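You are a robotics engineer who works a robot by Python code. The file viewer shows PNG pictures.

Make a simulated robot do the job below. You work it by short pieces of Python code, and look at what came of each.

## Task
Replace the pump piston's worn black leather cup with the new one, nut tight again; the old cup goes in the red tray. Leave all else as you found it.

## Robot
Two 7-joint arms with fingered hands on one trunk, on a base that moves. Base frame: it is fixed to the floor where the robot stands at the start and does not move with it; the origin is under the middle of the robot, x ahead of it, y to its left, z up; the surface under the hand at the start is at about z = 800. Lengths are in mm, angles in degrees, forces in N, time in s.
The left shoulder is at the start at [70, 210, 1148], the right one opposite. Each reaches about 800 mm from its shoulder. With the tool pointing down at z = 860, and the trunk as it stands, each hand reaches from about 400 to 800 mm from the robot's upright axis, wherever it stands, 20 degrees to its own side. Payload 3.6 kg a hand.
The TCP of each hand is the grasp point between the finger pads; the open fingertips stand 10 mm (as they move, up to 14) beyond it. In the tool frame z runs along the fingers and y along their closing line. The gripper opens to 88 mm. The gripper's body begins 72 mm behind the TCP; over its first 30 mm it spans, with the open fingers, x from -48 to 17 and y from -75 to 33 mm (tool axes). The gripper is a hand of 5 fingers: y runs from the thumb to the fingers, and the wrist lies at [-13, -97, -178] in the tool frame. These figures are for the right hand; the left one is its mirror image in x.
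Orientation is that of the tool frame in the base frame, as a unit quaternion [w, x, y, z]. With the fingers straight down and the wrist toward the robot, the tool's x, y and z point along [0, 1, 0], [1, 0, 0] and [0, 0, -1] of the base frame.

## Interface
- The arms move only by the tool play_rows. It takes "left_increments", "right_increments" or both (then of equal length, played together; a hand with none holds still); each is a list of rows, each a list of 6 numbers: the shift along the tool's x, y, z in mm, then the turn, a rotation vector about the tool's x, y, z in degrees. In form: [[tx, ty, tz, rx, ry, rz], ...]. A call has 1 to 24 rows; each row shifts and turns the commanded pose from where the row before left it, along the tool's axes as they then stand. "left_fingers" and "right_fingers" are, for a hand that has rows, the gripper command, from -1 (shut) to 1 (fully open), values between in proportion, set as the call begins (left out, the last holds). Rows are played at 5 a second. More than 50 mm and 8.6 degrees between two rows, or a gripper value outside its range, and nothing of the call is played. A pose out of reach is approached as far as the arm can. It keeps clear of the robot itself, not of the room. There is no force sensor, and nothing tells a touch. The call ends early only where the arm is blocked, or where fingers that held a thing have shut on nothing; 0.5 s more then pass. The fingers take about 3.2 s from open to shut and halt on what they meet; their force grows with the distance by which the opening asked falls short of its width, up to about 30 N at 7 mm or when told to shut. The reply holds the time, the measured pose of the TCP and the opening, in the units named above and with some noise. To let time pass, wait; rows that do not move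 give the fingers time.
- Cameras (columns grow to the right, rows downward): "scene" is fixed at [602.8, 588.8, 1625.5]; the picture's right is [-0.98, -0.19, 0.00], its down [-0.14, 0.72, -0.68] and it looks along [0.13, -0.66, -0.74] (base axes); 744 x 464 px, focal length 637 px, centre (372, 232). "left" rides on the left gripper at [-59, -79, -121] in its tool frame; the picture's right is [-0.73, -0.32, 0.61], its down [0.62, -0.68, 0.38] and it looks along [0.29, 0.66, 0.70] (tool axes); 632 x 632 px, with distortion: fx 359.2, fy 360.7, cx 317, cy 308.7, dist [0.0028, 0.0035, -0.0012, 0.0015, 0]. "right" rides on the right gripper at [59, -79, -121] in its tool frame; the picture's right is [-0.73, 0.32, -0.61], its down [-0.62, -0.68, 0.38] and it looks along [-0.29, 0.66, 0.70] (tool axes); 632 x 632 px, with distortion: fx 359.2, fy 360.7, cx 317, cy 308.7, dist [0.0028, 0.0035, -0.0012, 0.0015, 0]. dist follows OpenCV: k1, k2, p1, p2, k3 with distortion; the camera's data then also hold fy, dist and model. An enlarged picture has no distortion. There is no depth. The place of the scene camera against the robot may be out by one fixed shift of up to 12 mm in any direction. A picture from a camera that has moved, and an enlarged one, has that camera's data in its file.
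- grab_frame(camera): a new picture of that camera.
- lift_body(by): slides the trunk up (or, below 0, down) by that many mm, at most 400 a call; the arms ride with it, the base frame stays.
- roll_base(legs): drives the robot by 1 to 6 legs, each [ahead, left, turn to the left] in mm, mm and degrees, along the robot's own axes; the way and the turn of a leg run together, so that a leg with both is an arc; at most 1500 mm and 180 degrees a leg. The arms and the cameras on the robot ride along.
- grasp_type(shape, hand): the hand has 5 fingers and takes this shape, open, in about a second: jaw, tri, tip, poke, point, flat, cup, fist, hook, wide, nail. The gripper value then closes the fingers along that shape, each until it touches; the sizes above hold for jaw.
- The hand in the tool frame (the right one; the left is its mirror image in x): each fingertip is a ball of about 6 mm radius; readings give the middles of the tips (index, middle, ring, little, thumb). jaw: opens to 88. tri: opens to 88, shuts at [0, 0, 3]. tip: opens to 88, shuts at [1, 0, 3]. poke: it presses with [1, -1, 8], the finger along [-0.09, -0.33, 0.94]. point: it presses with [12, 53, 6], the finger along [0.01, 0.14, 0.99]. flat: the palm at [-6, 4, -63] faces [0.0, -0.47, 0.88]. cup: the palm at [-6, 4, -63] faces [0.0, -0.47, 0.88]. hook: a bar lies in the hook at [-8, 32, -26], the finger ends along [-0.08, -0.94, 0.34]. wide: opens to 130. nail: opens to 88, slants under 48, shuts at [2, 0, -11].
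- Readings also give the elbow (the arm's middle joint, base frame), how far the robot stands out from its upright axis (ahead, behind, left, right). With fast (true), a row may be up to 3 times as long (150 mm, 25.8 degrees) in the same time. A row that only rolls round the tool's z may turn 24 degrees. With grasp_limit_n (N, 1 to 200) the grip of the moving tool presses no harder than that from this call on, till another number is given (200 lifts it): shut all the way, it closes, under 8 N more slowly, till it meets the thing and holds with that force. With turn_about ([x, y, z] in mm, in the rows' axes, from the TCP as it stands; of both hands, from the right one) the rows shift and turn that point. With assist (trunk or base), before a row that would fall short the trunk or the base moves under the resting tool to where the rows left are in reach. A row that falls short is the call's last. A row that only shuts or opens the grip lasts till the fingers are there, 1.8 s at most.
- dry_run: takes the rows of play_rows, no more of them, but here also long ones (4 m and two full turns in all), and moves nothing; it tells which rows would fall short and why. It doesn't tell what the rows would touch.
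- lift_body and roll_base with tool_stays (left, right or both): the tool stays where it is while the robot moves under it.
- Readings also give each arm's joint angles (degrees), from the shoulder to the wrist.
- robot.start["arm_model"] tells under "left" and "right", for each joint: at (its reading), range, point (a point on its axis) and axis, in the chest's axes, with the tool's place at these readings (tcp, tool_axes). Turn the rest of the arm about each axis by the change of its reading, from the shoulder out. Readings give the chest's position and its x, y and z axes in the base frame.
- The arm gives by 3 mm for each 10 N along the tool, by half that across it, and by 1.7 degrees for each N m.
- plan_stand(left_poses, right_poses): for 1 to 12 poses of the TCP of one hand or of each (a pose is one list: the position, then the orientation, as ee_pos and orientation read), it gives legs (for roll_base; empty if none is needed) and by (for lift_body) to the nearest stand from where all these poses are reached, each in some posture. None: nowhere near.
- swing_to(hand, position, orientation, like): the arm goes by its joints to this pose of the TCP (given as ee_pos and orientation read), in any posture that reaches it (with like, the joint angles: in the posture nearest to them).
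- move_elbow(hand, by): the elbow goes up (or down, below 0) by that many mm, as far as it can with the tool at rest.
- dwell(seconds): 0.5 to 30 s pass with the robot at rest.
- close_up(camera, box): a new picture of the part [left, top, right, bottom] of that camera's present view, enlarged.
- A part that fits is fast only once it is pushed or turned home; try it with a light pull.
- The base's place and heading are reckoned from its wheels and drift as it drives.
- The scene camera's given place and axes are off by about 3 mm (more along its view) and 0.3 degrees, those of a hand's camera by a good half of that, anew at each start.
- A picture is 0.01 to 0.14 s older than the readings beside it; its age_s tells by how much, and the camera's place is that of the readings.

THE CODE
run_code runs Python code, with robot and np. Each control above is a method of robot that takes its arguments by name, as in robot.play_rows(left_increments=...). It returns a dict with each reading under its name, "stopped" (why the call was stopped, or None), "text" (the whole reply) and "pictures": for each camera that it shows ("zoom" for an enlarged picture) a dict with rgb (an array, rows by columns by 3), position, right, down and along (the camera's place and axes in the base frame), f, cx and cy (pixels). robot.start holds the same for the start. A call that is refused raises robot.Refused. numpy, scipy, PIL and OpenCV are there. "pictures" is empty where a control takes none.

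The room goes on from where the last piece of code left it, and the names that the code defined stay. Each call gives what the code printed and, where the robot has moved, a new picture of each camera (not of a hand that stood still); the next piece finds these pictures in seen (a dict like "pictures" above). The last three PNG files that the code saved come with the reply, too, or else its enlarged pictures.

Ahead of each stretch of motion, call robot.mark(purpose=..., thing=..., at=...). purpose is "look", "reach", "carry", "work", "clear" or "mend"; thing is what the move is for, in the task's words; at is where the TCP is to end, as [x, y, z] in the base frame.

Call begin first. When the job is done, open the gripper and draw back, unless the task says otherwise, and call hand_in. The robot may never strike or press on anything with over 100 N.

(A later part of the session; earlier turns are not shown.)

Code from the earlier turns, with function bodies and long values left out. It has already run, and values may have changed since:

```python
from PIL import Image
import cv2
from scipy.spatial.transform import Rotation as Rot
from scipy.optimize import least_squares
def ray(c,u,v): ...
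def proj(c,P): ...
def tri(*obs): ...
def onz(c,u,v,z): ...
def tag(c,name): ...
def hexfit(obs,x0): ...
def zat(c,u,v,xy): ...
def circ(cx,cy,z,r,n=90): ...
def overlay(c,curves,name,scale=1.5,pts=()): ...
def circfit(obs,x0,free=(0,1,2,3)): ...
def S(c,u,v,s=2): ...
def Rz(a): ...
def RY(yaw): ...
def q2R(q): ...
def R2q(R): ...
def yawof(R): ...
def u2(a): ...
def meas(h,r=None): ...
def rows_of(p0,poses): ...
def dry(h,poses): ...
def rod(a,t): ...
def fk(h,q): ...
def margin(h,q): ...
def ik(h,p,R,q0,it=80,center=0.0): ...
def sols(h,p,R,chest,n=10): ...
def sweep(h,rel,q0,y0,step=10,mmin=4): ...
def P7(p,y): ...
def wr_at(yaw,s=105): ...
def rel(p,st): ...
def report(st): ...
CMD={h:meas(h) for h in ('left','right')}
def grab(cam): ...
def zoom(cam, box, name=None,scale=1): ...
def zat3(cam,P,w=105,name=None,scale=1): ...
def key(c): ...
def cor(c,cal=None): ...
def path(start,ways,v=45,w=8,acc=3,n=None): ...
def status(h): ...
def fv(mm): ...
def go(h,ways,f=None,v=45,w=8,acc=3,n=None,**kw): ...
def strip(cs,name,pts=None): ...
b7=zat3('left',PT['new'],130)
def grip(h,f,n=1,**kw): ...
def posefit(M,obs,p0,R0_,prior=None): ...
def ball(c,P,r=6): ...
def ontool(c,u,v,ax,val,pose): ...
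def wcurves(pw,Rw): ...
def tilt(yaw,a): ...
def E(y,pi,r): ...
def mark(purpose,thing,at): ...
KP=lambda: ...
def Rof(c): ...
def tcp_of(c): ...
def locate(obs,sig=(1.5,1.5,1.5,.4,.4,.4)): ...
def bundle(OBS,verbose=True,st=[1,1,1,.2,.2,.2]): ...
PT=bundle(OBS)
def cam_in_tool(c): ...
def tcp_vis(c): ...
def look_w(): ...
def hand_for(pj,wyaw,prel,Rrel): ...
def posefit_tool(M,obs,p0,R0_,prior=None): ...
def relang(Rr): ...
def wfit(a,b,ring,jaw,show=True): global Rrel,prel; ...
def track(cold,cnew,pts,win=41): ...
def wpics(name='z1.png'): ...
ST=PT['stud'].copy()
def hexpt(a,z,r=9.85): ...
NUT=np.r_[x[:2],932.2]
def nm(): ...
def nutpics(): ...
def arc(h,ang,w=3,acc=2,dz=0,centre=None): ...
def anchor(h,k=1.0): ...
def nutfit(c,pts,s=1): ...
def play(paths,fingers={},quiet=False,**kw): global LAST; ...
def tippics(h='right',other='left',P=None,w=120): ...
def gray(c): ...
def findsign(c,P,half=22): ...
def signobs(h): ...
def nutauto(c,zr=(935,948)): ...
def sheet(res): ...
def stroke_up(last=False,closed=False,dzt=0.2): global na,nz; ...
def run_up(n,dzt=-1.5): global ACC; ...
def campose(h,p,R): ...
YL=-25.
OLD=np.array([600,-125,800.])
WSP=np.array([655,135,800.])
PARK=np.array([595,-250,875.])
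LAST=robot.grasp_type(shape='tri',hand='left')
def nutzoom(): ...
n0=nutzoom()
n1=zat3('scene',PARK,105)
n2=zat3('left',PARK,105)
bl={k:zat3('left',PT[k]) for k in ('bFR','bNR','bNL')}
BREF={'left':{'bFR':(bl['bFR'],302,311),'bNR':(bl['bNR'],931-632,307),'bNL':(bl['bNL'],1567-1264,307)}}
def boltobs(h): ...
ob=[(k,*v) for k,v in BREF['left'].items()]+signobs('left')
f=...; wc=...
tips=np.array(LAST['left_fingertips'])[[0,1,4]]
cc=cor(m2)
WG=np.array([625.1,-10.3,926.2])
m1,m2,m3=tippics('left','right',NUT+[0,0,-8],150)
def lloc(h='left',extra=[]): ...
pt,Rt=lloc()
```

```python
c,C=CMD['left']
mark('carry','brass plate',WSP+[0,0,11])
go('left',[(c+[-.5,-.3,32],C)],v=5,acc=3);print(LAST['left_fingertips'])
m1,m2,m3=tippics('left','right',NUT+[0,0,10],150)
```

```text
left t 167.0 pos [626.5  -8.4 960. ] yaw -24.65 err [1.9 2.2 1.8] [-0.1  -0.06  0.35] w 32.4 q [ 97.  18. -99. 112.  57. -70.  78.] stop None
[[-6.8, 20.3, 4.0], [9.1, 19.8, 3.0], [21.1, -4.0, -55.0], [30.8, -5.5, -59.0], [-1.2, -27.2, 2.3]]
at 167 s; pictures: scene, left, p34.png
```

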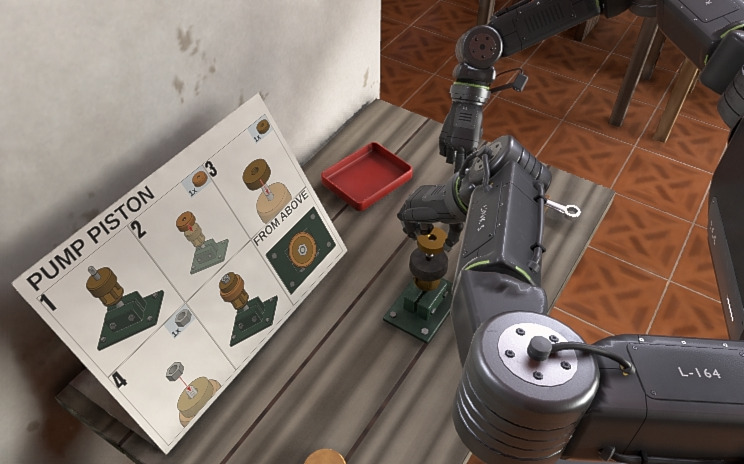

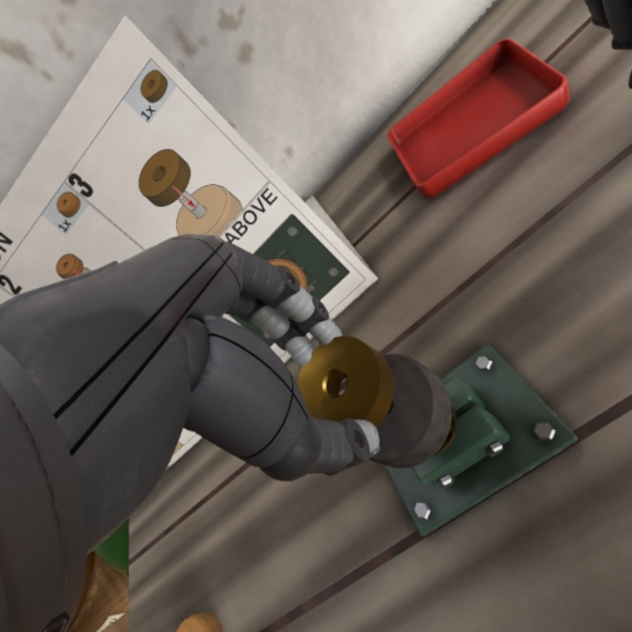

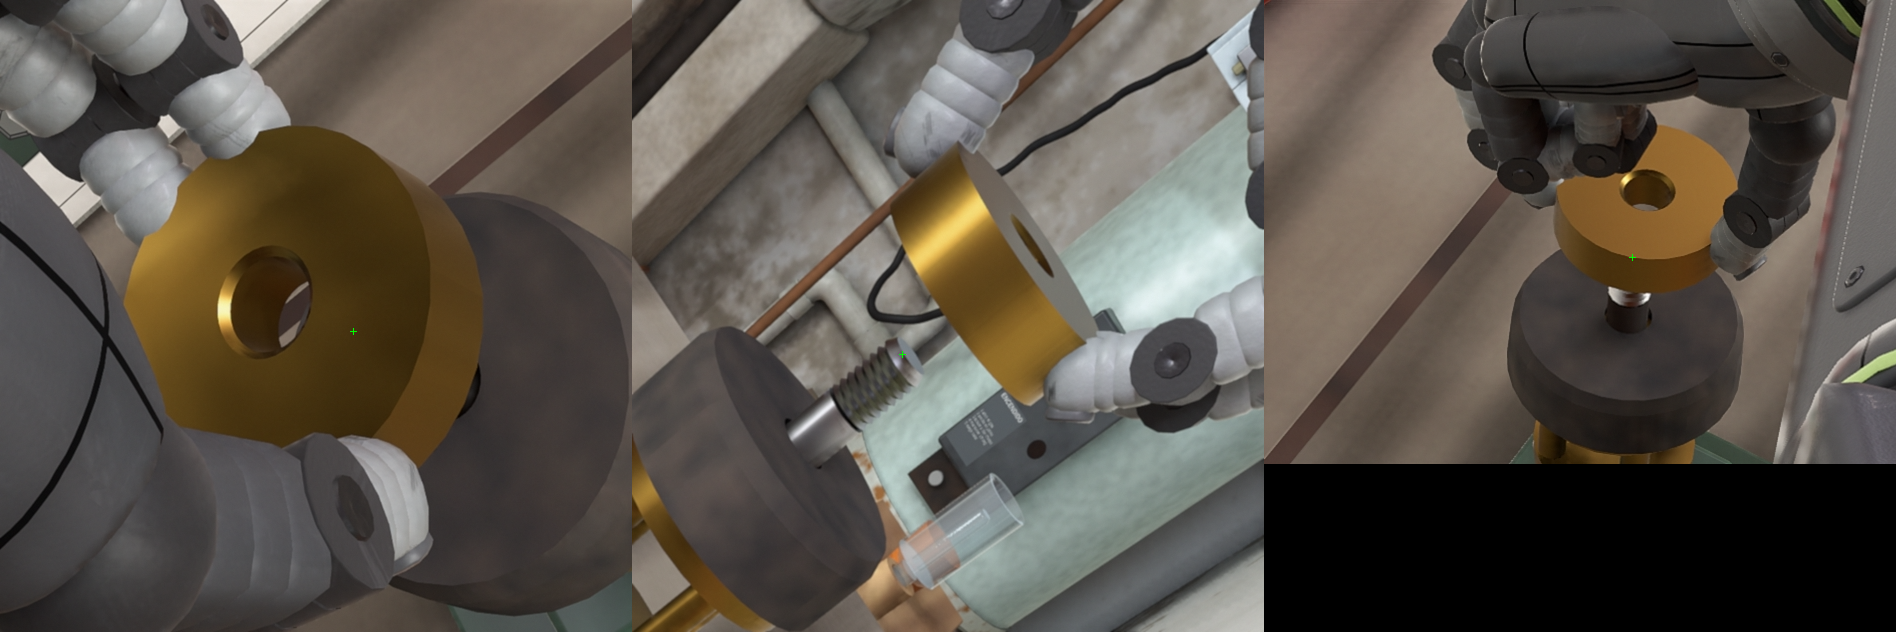

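```python
CMD['left']=(CMD['left'][0]+[1.4,0.8,1.2],CMD['left'][1])
WSP=np.array([607,150,801.])
c,C=CMD['left']
mark('carry','brass plate',WSP+[0,0,11])
go('left',[(c+[0,30,4],C),(WSP+[0,0,150],C),(WSP+[0,0,17],C)],v=30,acc=3)
anchor('left',.8)
go('left',[(np.r_[CMD['left'][0][:2],811.7],C)],v=3,acc=1);print(LAST['left_fingertips'])
m1=zat3('left',WSP+[0,0,8],170);m3=zat3('scene',WSP+[0,0,8],105);m2=zat3('right',WSP+[0,0,8],105);strip([m1,m2,m3],nm())
```

```text
left t 169.8 pos [608.3 150.6 818.7] yaw -24.65 err [1.3 0.6 0.7] [0.   0.   0.35] w 32.1 q [  82.   46. -111.  123.   32.  -55.   74.] stop None
left t 170.7 pos [606.8 150.4 812.5] yaw -24.65 err [-1.24 -0.08  0.8 ] [0.   0.   0.35] w 32.1 q [  80.   46. -111.  123.   30.  -55.   75.] stop None
[[-6.8, 20.3, 4.0], [9.1, 19.8, 3.0], [21.1, -4.0, -55.0], [30.8, -5.5, -59.0], [-0.3, -27.4, 2.7]]
at 171 s; pictures: scene, left
```

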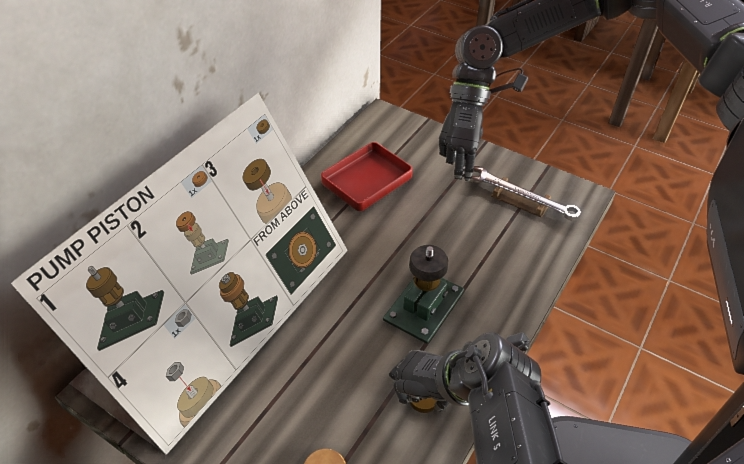

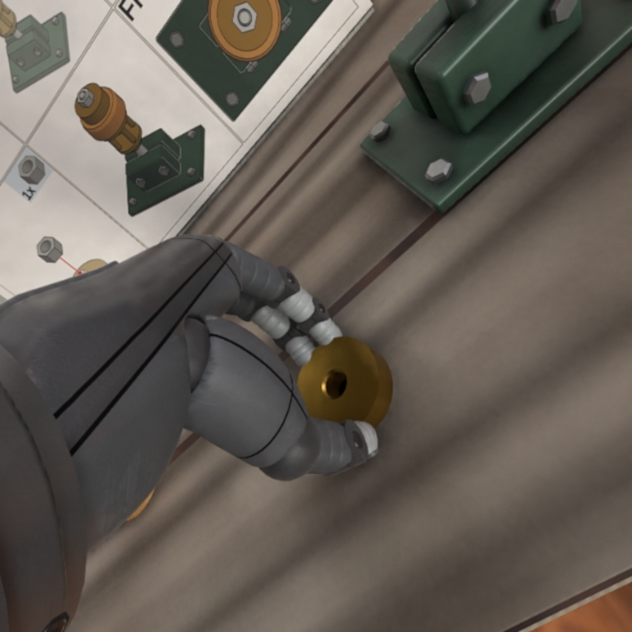

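```python
def strip(cs,name,pts=None):
    ims=[]
    for c in cs:
        im=c['rgb'].copy()
        for P in (pts or []):
            q=proj(cor(c),P)[0]
            if (P-c['position'])@c['along']>0 and abs(q).max()<2000: cv2.drawMarker(im,(int(round(q[0])),int(round(q[1]))),(0,255,0),cv2.MARKER_CROSS,7,1)
        ims.append(np.pad(im,((0,632-im.shape[0]),(0,0),(0,0))))
    Image.fromarray(np.hstack(ims)[:,:1896]).save(name)
WDOWN=CMD['left']
mark('clear','brass plate',WDOWN[0]+[0,0,30])
grip('left',fv(74))
c,C=CMD['left'];CG=np.r_[NUT[:2],909.3]
mark('reach','old cup',CG)
go('left',[(c+[0,0,150],C),(CG+[0,20,58],C),(CG+[0,0,30],C)],v=38,acc=3)
pt,Rt=lloc();CMD['left']=(pt,C)
go('left',[(CG+[0,0,15],C),(CG,C)],v=9,acc=2)
grip('left',-1,grasp_limit_n=10)
m1,m2,m3=tippics('left','right',NUT+[0,0,-18],170);pt,Rt=lloc()
```

```text
left t 172.5 pos [607.4 151.1 811.6] yaw -24.65 err [-0.64  0.62 -0.1 ] [0.   0.   0.35] w 74.2 q [  80.   46. -111.  123.   30.  -55.   75.] stop None
[[-6.6, 43.2, 3.6], [6.7, 43.1, 3.9], [21.2, -5.4, -47.1], [30.1, -5.5, -53.4], [0.3, -44.5, 2.6]]
left t 175.1 pos [623.4  -9.5 937.2] yaw -24.65 err [-2.01  0.44 -2.1 ] [0.   0.   0.35] w 74.2 q [  95.   18. -101.  112.   54.  -69.   79.] stop None
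['bFR', 'bNR', 'sBR', 'sTR']
station [-1.87 -0.52  0.82 -0.15  0.11 -0.01] res [ 1.45 -2.21 -0.56  1.56 -0.7   0.41 -0.26  0.2 ]
vis [621.74 -10.93 937.36] cmd [625.41  -9.94 939.3 ] [-0.09  0.25  0.24]
left t 176.6 pos [627.8  -7.7 911.2] yaw -24.65 err [2.39 2.24 1.9 ] [0.   0.   0.35] w 74.2 q [  93.   17. -103.  111.   51.  -67.   81.] stop None
left t 178.7 pos [627.8  -8.1 910.9] yaw -24.65 err [2.39 1.84 1.6 ] [0.   0.   0.35] w 48.4 q [  93.   17. -103.  111.   51.  -67.   81.] stop None
[[-7.3, 29.6, 2.8], [6.3, 29.0, 3.0], [21.5, -5.6, -50.9], [30.2, -6.1, -56.1], [-0.1, -33.5, 2.2]]
['bFR', 'bNR', 'sBR', 'sTR']
station [-0.57 -0.68  0.02 -0.13  0.19 -0.14] res [ 1.59 -3.14 -1.16  1.98 -0.12  0.52  0.05  0.65]
vis [625.75  -9.4  910.37] cmd [625.41  -9.94 909.3 ] [-0.13  0.27  0.22]
at 179 s; pictures: scene, left, p36.png
```

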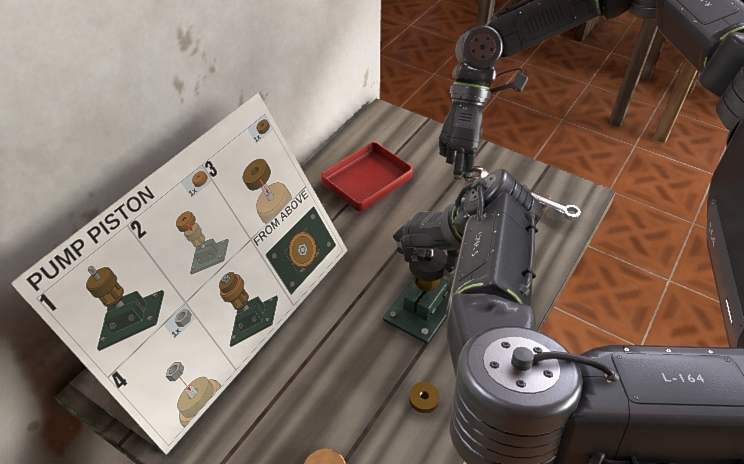

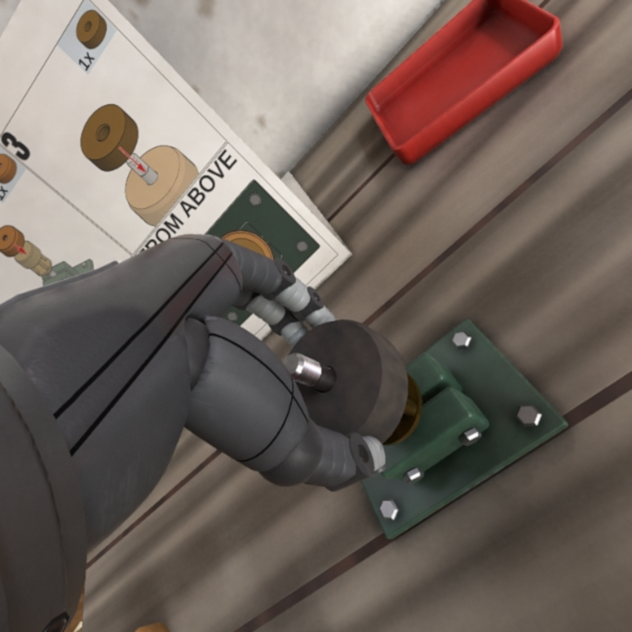

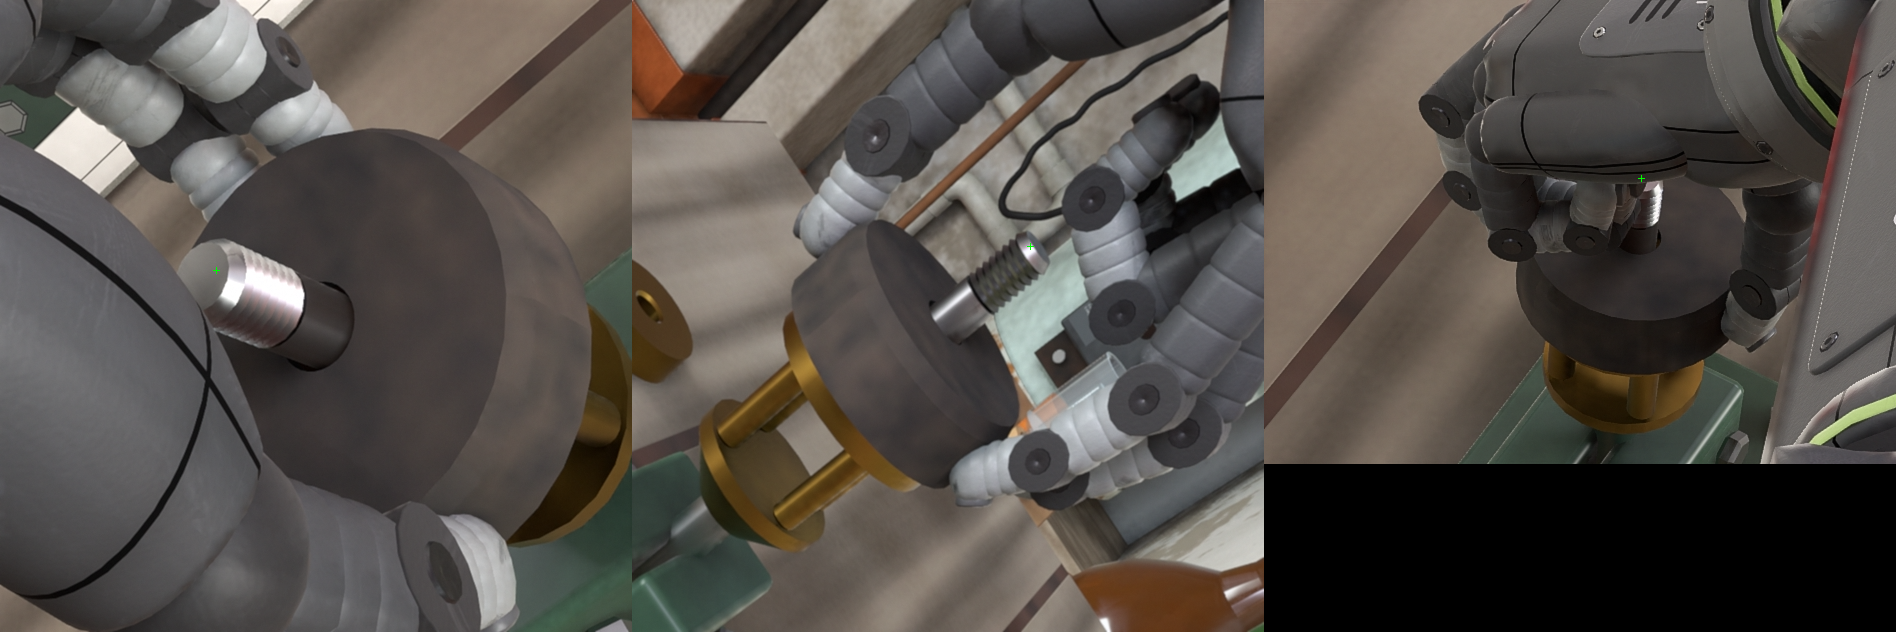

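```python
c,C=CMD['left'];CUPSEAT=(pt.copy(),C)
mark('carry','old cup',OLD+[0,0,12])
go('left',[(c+[0,0,50],C)],v=6,acc=4);print(LAST['left_fingertips'])
m1,m2,m3=tippics('left','right',NUT+[0,0,5],190)
```

```text
left t 181.8 pos [628.8  -8.  961.7] yaw -24.65 err [3.39 1.94 2.4 ] [0.   0.   0.35] w 48.9 q [ 98.  18. -99. 112.  58. -70.  77.] stop None
[[-6.5, 28.5, 3.9], [6.3, 29.0, 3.0], [20.9, -4.1, -54.5], [31.2, -5.6, -59.3], [-0.1, -32.8, 3.8]]
at 182 s; pictures: scene, left, p37.png
```

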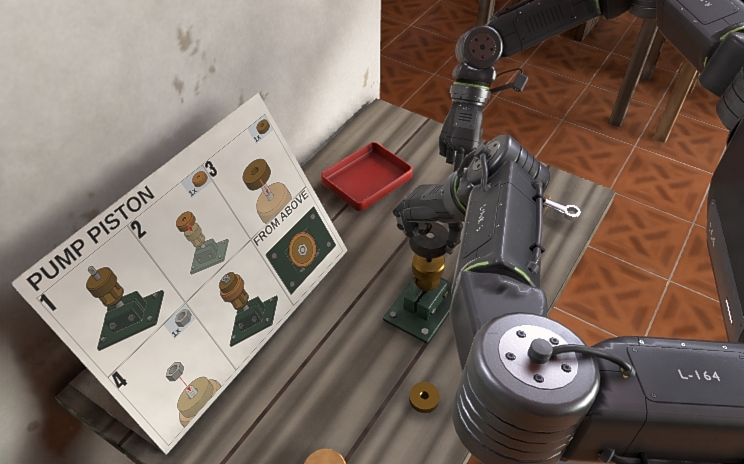

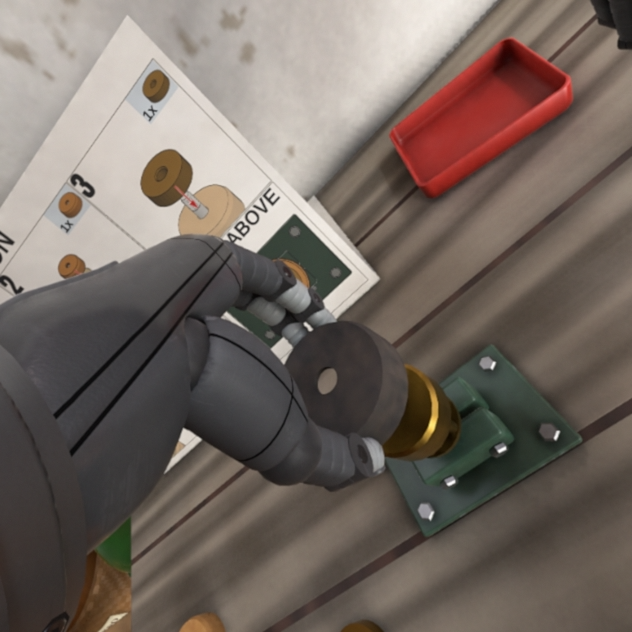

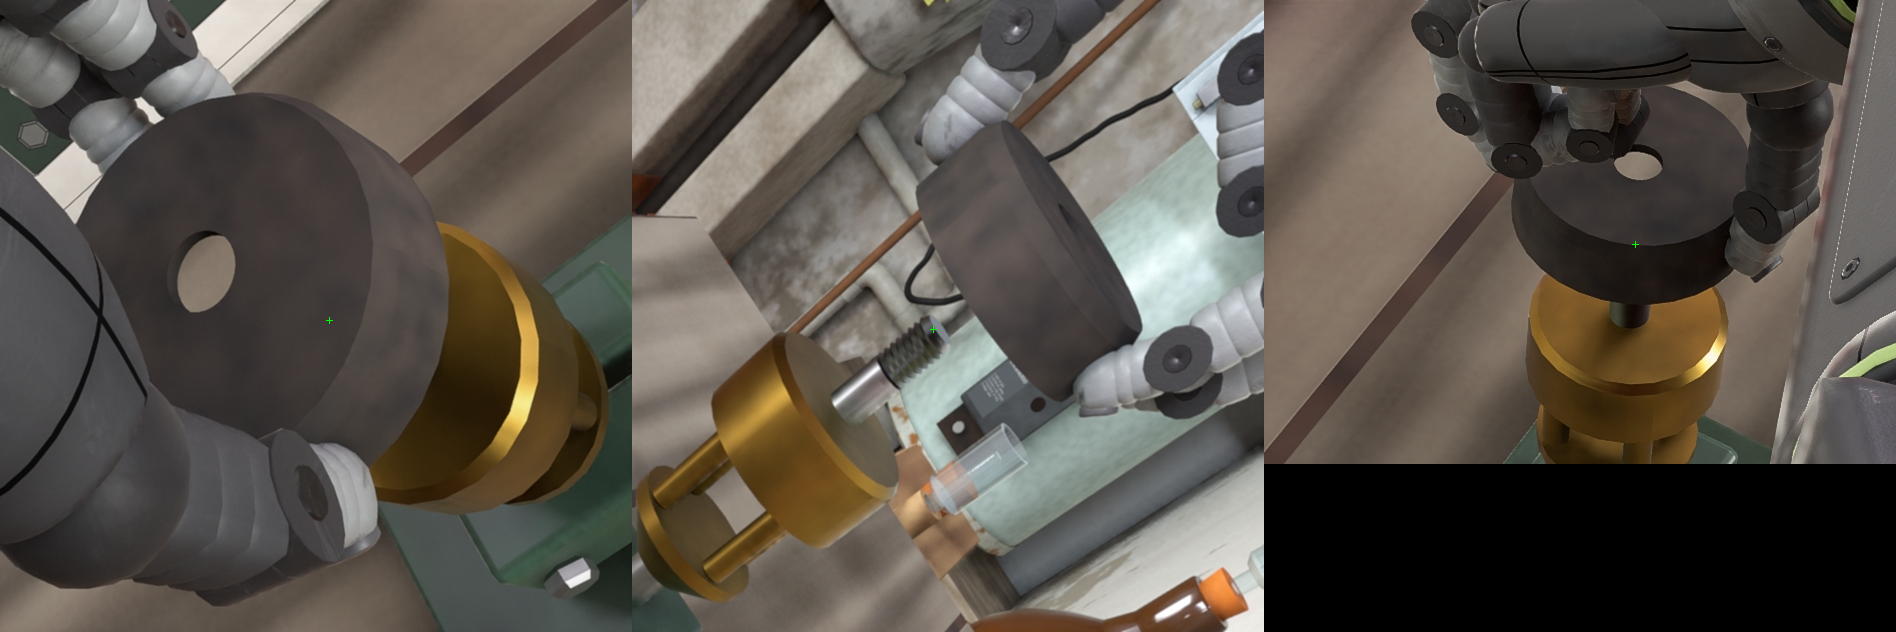

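```python
c,C=CMD['left'];CMD['left']=(c+[0.6,0.6,1.2],C);c,C=CMD['left']
OLD=np.array([602,-127,801.])
mark('carry','old cup',OLD+[0,0,11])
go('left',[(c+[-8,-40,4],C),(OLD+[0,0,150],C),(OLD+[0,0,19],C)],v=30,acc=3)
anchor('left',.8)
go('left',[(np.r_[CMD['left'][0][:2],811.8],C)],v=3,acc=1);print(LAST['left_fingertips'])
m1=zat3('left',OLD+[0,0,8],170);m3=zat3('scene',OLD+[0,0,8],105);m2=zat3('right',OLD+[0,0,8],150);strip([m1,m2,m3],nm())
```

```text
left t 184.3 pos [ 605.1 -127.8  818.8] yaw -24.65 err [ 3.1 -0.8 -1.2] [0.   0.   0.35] w 47.6 q [ 70.  -4. -97.  87.  34. -73.  76.] stop None
left t 185.5 pos [ 606.2 -127.1  814.3] yaw -24.65 err [1.72 0.54 2.5 ] [0.   0.   0.35] w 47.5 q [ 69.  -4. -97.  87.  33. -72.  77.] stop None
[[-7.9, 28.8, 2.4], [8.2, 29.0, 3.7], [20.9, -4.1, -54.5], [31.2, -5.6, -59.3], [-0.1, -32.8, 3.8]]
at 186 s; pictures: scene, left, p38.png
```

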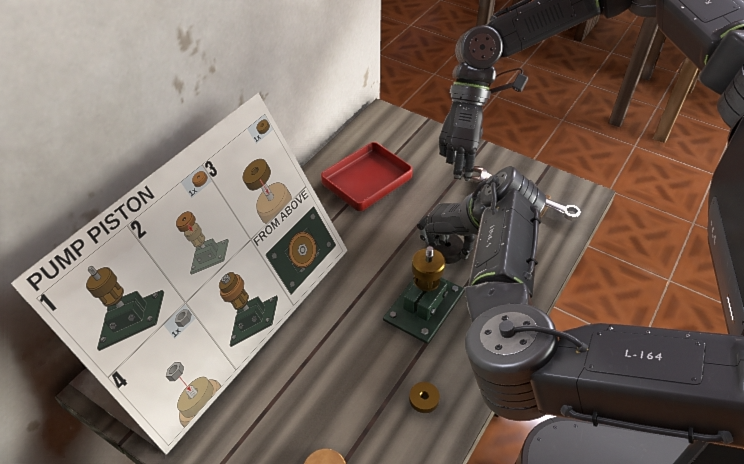

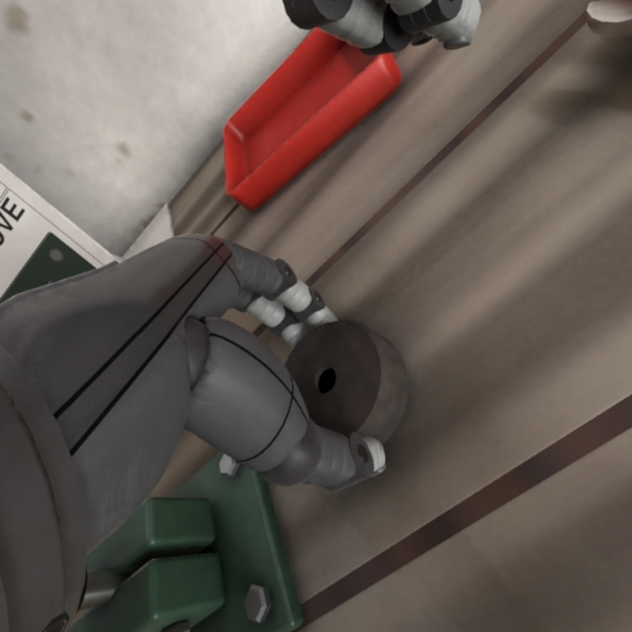

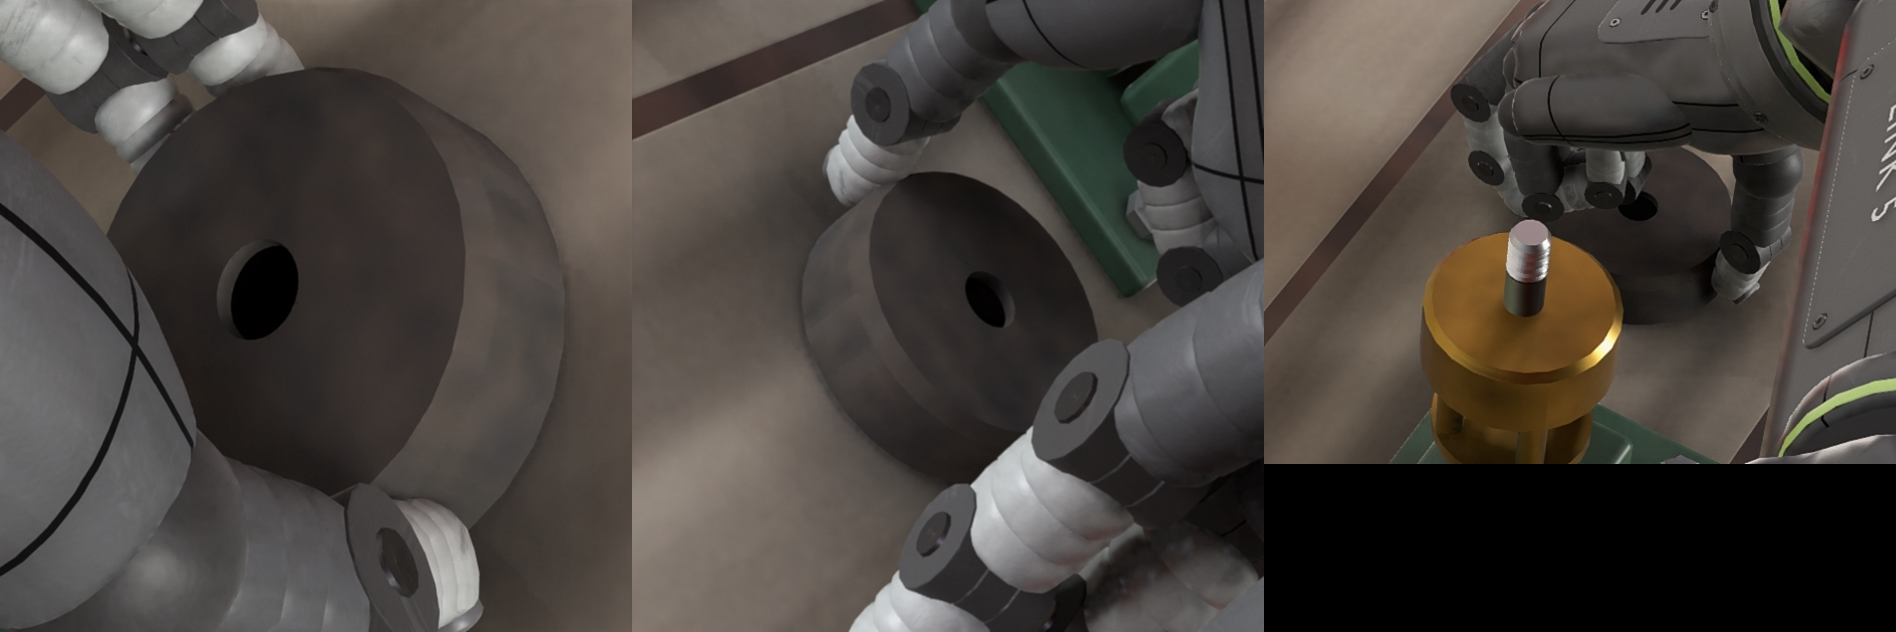

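```python
mark('clear','old cup',OLD+[0,0,60])
grip('left',fv(74))
anchor('left',.7);c,C=CMD['left'];NG=np.r_[PT['new'][:2],812.0]+1.0*u2(YL)
ph=path(CMD['left'],[(c+[0,0,175],C),([625,-10,985],C),(NG+[0,0,170],C),(NG+[0,0,26],C)],v=42,acc=3)
print([(int(np.linalg.norm(p[:2]-NUT[:2])),int(p[2])) for p,R in ph])
mark('reach','new cup',NG)
play({'left':ph})
m1=zat3('left',PT['new'],150);m3=zat3('scene',PT['new'],105);m2=zat3('right',PT['new'],105);strip([m1,m2,m3],nm(),[PT['new']])
```

```text
left t 187.3 pos [ 606.1 -127.1  814.3] yaw -24.65 err [1.62 0.54 2.5 ] [0.   0.   0.35] w 75.0 q [ 69.  -4. -97.  87.  33. -72.  77.] stop None
[[-7.6, 42.6, 3.9], [7.9, 43.5, 2.8], [21.1, -6.5, -47.4], [30.5, -6.0, -52.5], [0.5, -43.6, 3.1]]
[(118, 827), (118, 854), (114, 894), (107, 934), (90, 971), (55, 986), (14, 985), (26, 985), (66, 984), (107, 983), (148, 983), (188, 980), (227, 970), (261, 948), (286, 916), (299, 878), (302, 851), (302, 838)]
left t 192.2 pos [715.6 279.5 836.2] yaw -24.65 err [ 0.12  0.63 -1.8 ] [-0.1  -0.06  0.35] w 74.6 q [  86.   56. -109.  100.   61.  -35.   35.] stop None
at 192 s; pictures: scene, left, p39.png
```

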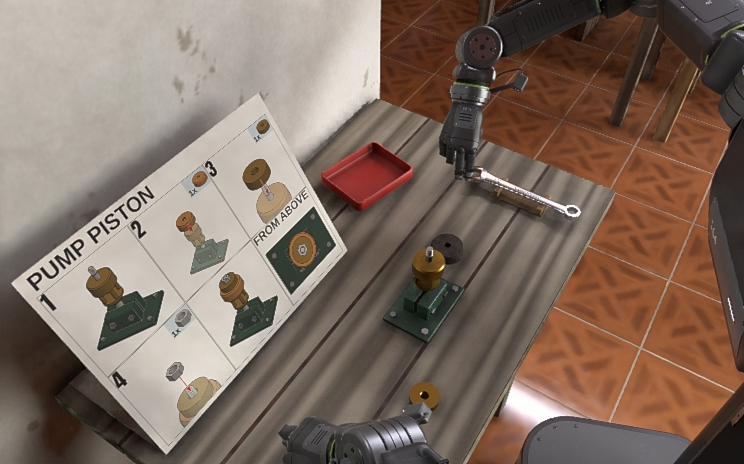

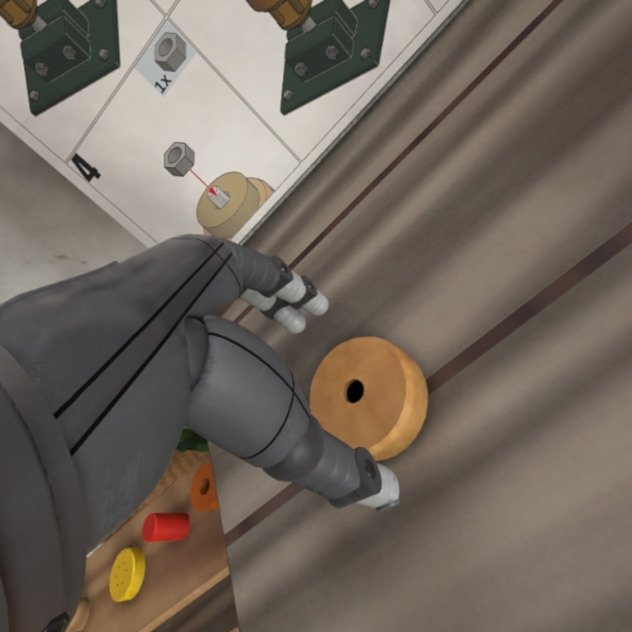

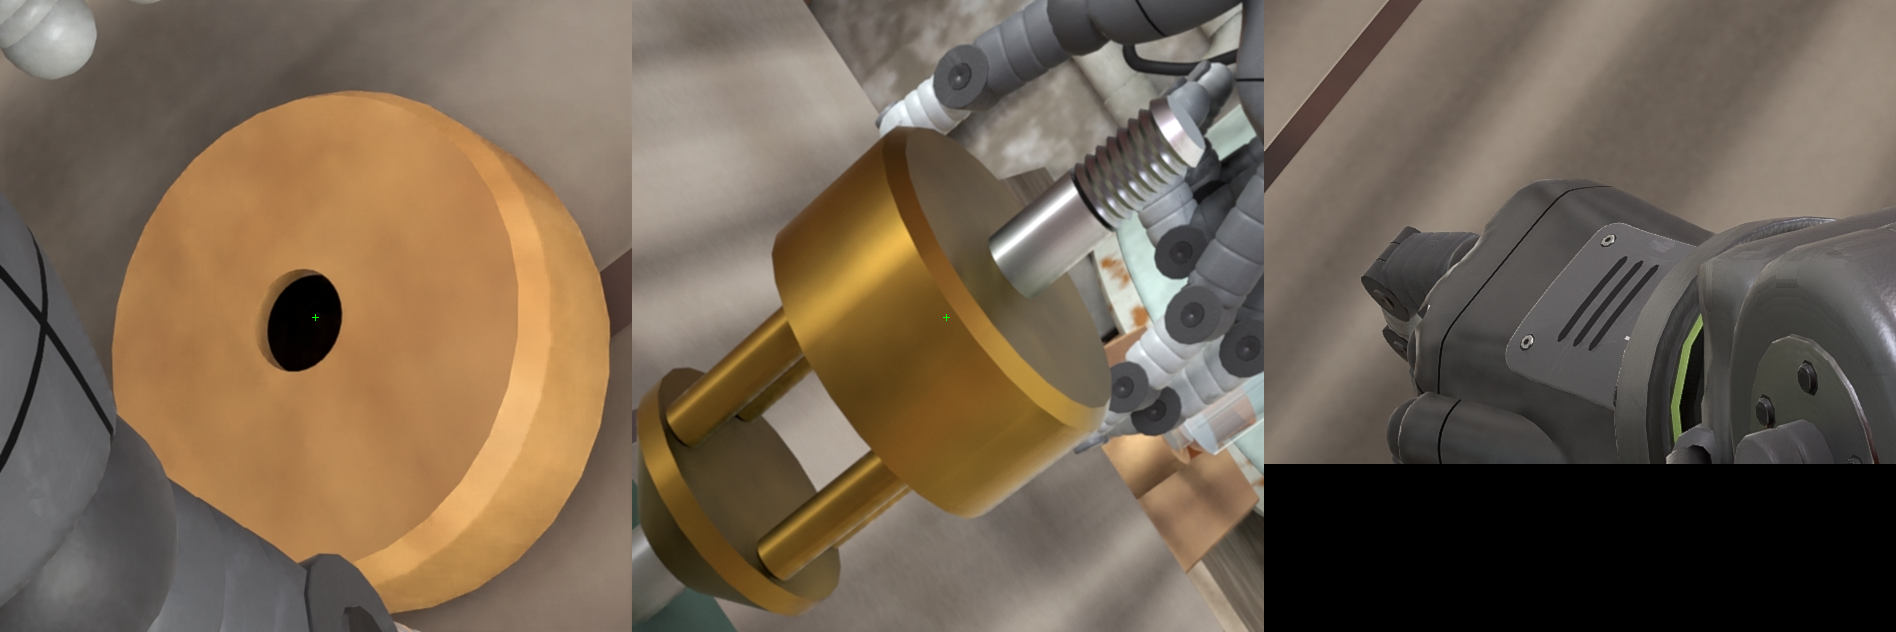

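```python
rc,f=circfit([(cor(b7),[(148,340),(468,330),(315,587),(180,190),(205,513),(420,170),(420,512),(240,115)])],[*PT['new'],26],free=(0,1,3));print(rc,f)
RTOP=rc[3]
def circ_tool(c,pts,r,hole=None,z0=10):
    ct=cam_in_tool(c)
    def res(x):
        e=[np.linalg.norm(onz(ct,u,v,x[2])[:2]-x[:2])-r for u,v in pts]
        if hole is not None: e+=list(onz(ct,*hole,x[2])[:2]-x[:2])
        return np.array(e)
    s=least_squares(res,[0,0,z0]);return s.x,np.abs(s.fun).max()
x_,e=circ_tool(m1,[(113,370),(150,215),(235,125),(335,94),(440,130),(500,210),(519,300),(490,410),(425,515),(365,552),(130,265)],RTOP,(299,320));print(x_,e)
C=CMD['left'][1];pt=PT['new']-C@x_;print(pt,meas('left')[0])
if np.linalg.norm(pt-meas('left')[0])<5:
    CMD['left']=(pt,C)
    NG=PT['new']-C@[0,-1.0,-6.0]-[0,0,.7];print(NG)
    go('left',[(NG+[0,0,12],C),(NG,C)],v=8,acc=2)
    grip('left',-1,grasp_limit_n=10)
    def lzoom(): return zoom('left',[255,300,425,470])
    m1=lzoom();strip([m1],nm())
```

```text
[714.4  278.84 818.    25.82] [ 0.17  0.05  0.56 -0.07 -0.49 -0.09 -0.25  0.12]
[ 0.66  0.95 17.53] 0.609229742662972
[713.44 279.1  835.52] [715.6 279.5 836.2]
[715.48 278.87 811.3 ]
left t 193.6 pos [715.5 278.7 811.1] yaw -24.65 err [ 0.02 -0.17 -0.2 ] [-0.16  0.04  0.35] w 74.6 q [  84.   54. -110.   98.   59.  -32.   37.] stop None
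left t 195.9 pos [715.5 278.5 811. ] yaw -24.65 err [ 0.02 -0.37 -0.3 ] [0.   0.   0.35] w 48.2 q [  84.   54. -110.   98.   59.  -32.   37.] stop None
[[-7.1, 29.5, 2.8], [7.3, 29.0, 2.5], [21.3, -5.6, -51.6], [30.4, -6.6, -56.2], [0.5, -33.3, 1.4]]
at 196 s; pictures: scene, left, p40.png
```

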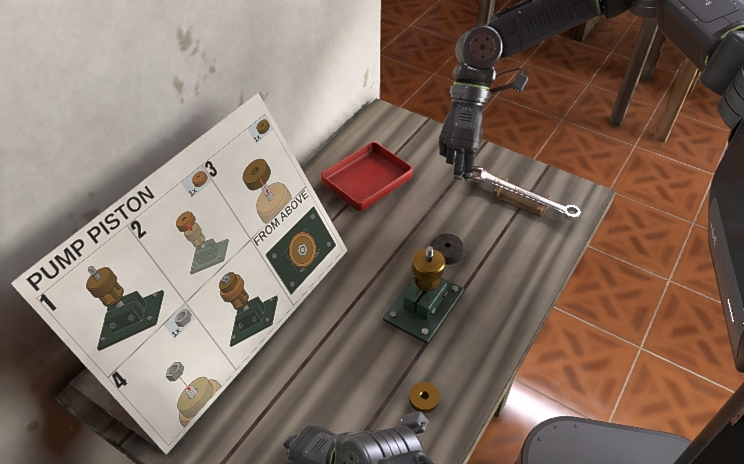

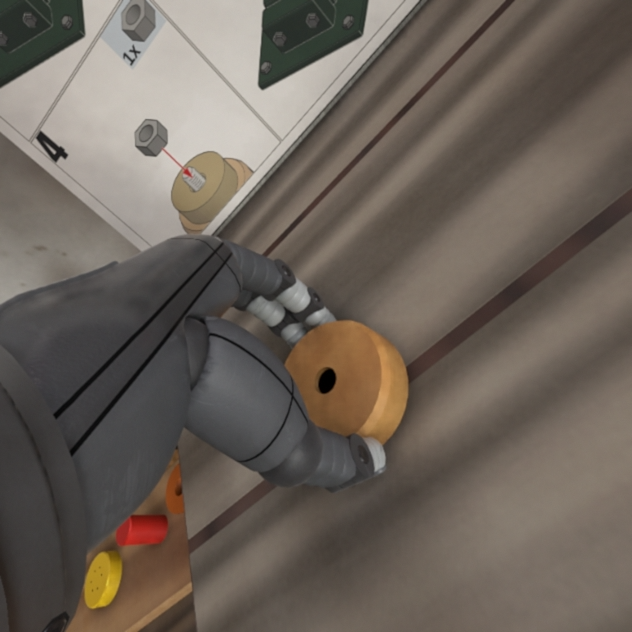

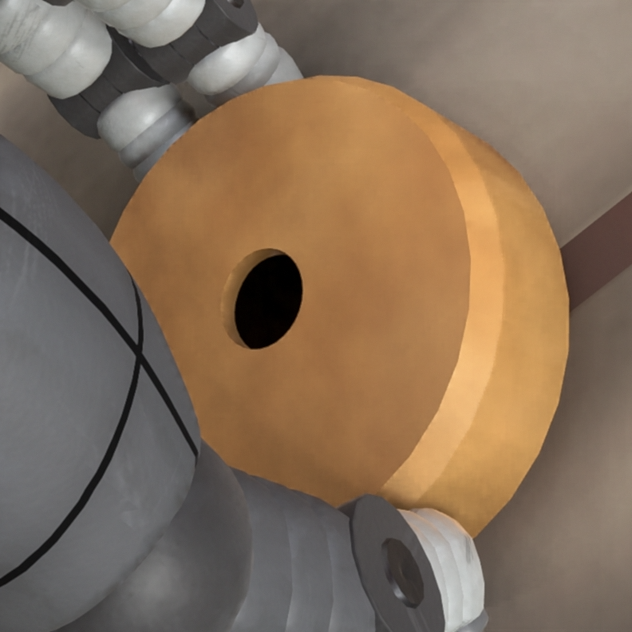

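```python
cup_t,e=circ_tool(m1,[(111,243),(160,158),(225,103),(300,79),(395,104),(455,185),(470,280),(442,398),(385,482)],RTOP,(262,298));print(cup_t,e)
c,C=CMD['left'];H=np.r_[NUT[:2],947.5]-C@cup_t
mark('carry','new cup',np.r_[H[:2],910])
ph=path(CMD['left'],[(c+[0,0,150],C),(H+[15,60,38],C),(H+[0,0,32],C),(H,C)],v=32,acc=4)
print([(int(np.linalg.norm(p[:2]-NUT[:2])),int(p[2])) for p,R in ph])
play({'left':ph});print(LAST['left_fingertips'])
m1=lzoom();m2=zat3('right',ST,130);m3=zat3('scene',ST,105);pt,Rt=lloc();strip([m1,m2,m3],nm(),[ST])
```

```text
[-0.29 -1.32 -6.86] 0.1435700906969517
[(302, 818), (301, 834), (299, 857), (292, 886), (279, 914), (261, 938), (236, 956), (207, 966), (177, 970), (146, 972), (116, 974), (85, 975), (54, 976), (24, 974), (5, 962), (1, 948), (1, 940)]
left t 200.8 pos [627.9  -9.1 941.8] yaw -25.16 err [1.17 1.14 1.16] [-0.19 -0.12 -0.16] w 48.4 q [  98.   18. -103.  112.   56.  -66.   80.] stop None
[[-7.1, 29.5, 2.8], [7.3, 29.0, 2.5], [19.7, -5.2, -55.1], [30.1, -5.7, -59.0], [-0.2, -33.0, 2.2]]
['bFR', 'bNR', 'sBR', 'sTR']
station [-0.89 -0.33  0.92 -0.14  0.02 -0.08] res [ 1.52 -1.95 -0.83  1.43 -0.45 -0.23 -0.4   0.51]
vis [626.16  -9.15 943.33] cmd [626.73 -10.24 940.64] [-0.35  0.18 -0.17]
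at 201 s; pictures: scene, left, p41.png
```

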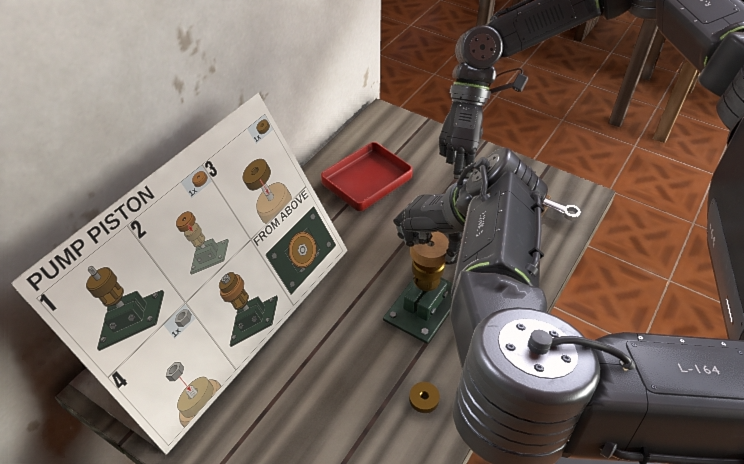

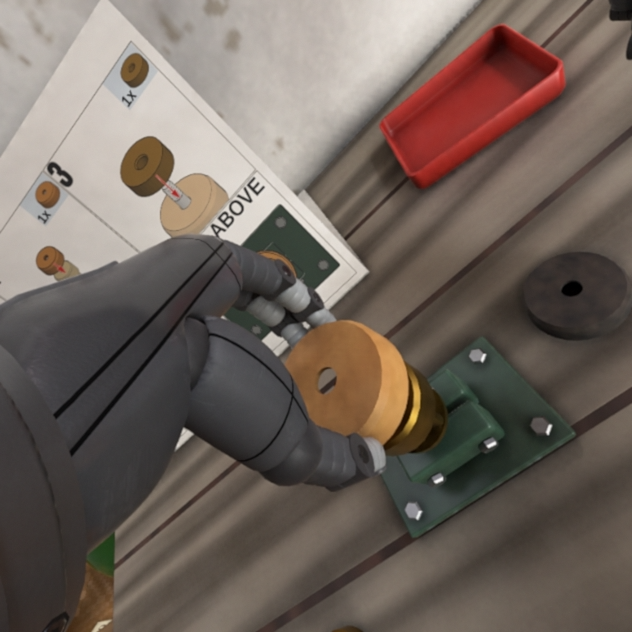

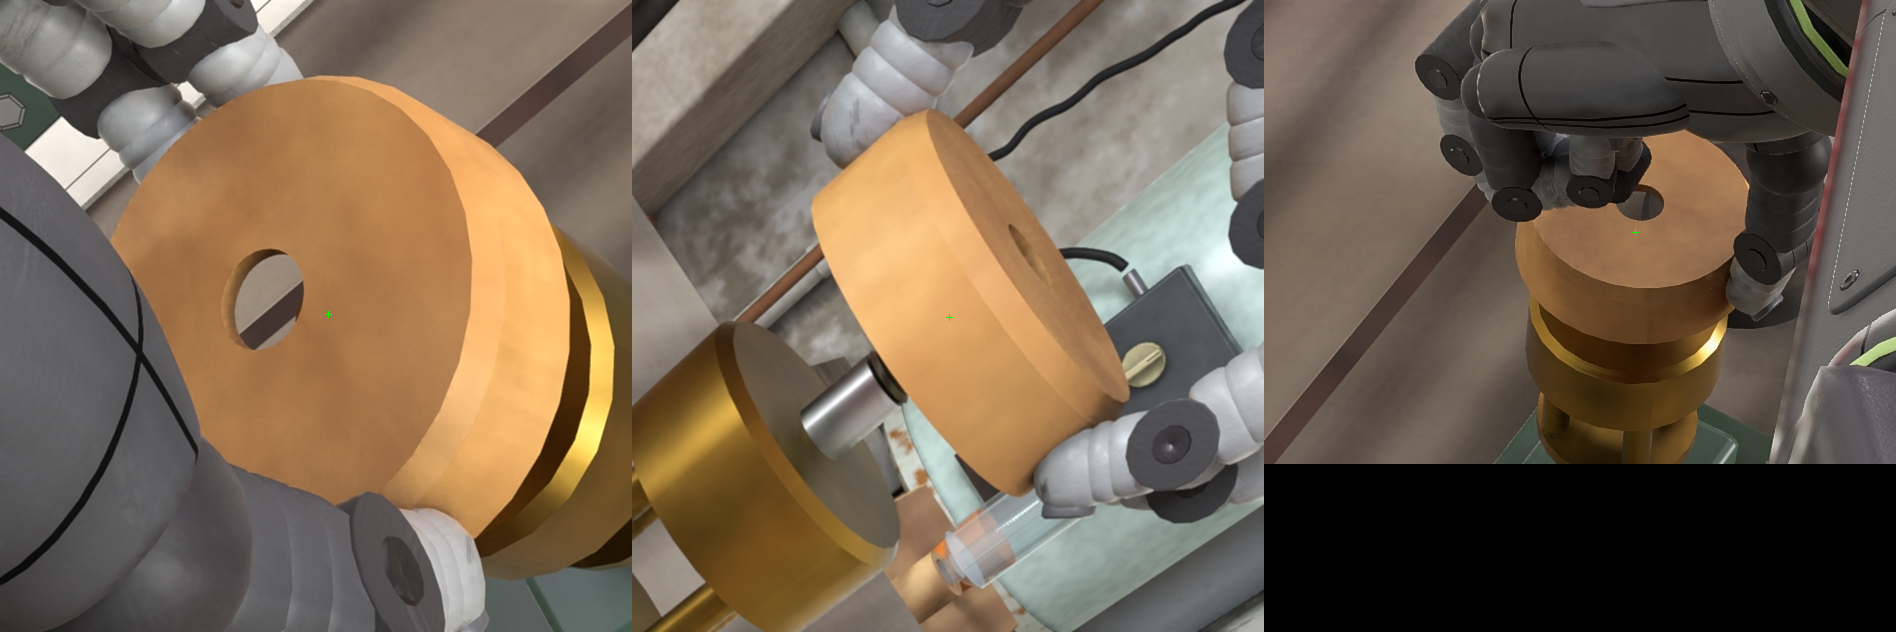

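```python
cup_t,e=circ_tool(m1,[(111,243),(160,158),(225,103),(300,79),(397,104),(457,185),(472,280),(444,398),(386,483)],RTOP,(263,299));print(cup_t,e,'left cam:',pt+Rt@cup_t)
th=zat(cor(b7),277,328,onz(cor(b7),264,328,818)[:2]);print('thickness',818-th[2])
locate([(np.r_[NUT[:2],916-(818-th[2])],m2,819-632,436)],sig=(1,1,1,.2,.2,.2))
print('right+scene',tri((cor(m2),1028-632,252),(cor(m3),1640-1264,203)))
print('all',tri((cor(m2),1028-632,252),(cor(m3),1640-1264,203),(cor(m1),263,299)),NUT)
P=tri((cor(m2),1028-632,252),(cor(m3),1640-1264,203),(cor(m1),263,299))[0]
overlay(cor(m3),[circ(*P,RTOP),circ(*P,5.5)],nm(),2);overlay(cor(m2),[circ(*P,RTOP),circ(*P,5.5)],nm(),1.5)
```

```text
[-0.56 -1.71 -7.28] 0.21822740025164156 left cam: [624.4   -8.88 950.61]
thickness 2.6026807447597093
station [-0.82  0.29  0.16  0.02 -0.02  0.14] res [-0.16 -0.28]
right+scene (array([624.88,  -7.93, 950.2 ]), [0.06, 0.06])
all (array([624.8 ,  -8.41, 950.03]), [0.25, 0.27, 0.25]) [625.41  -9.94 932.2 ]
at 201 s; pictures: p42.png, p43.png
```

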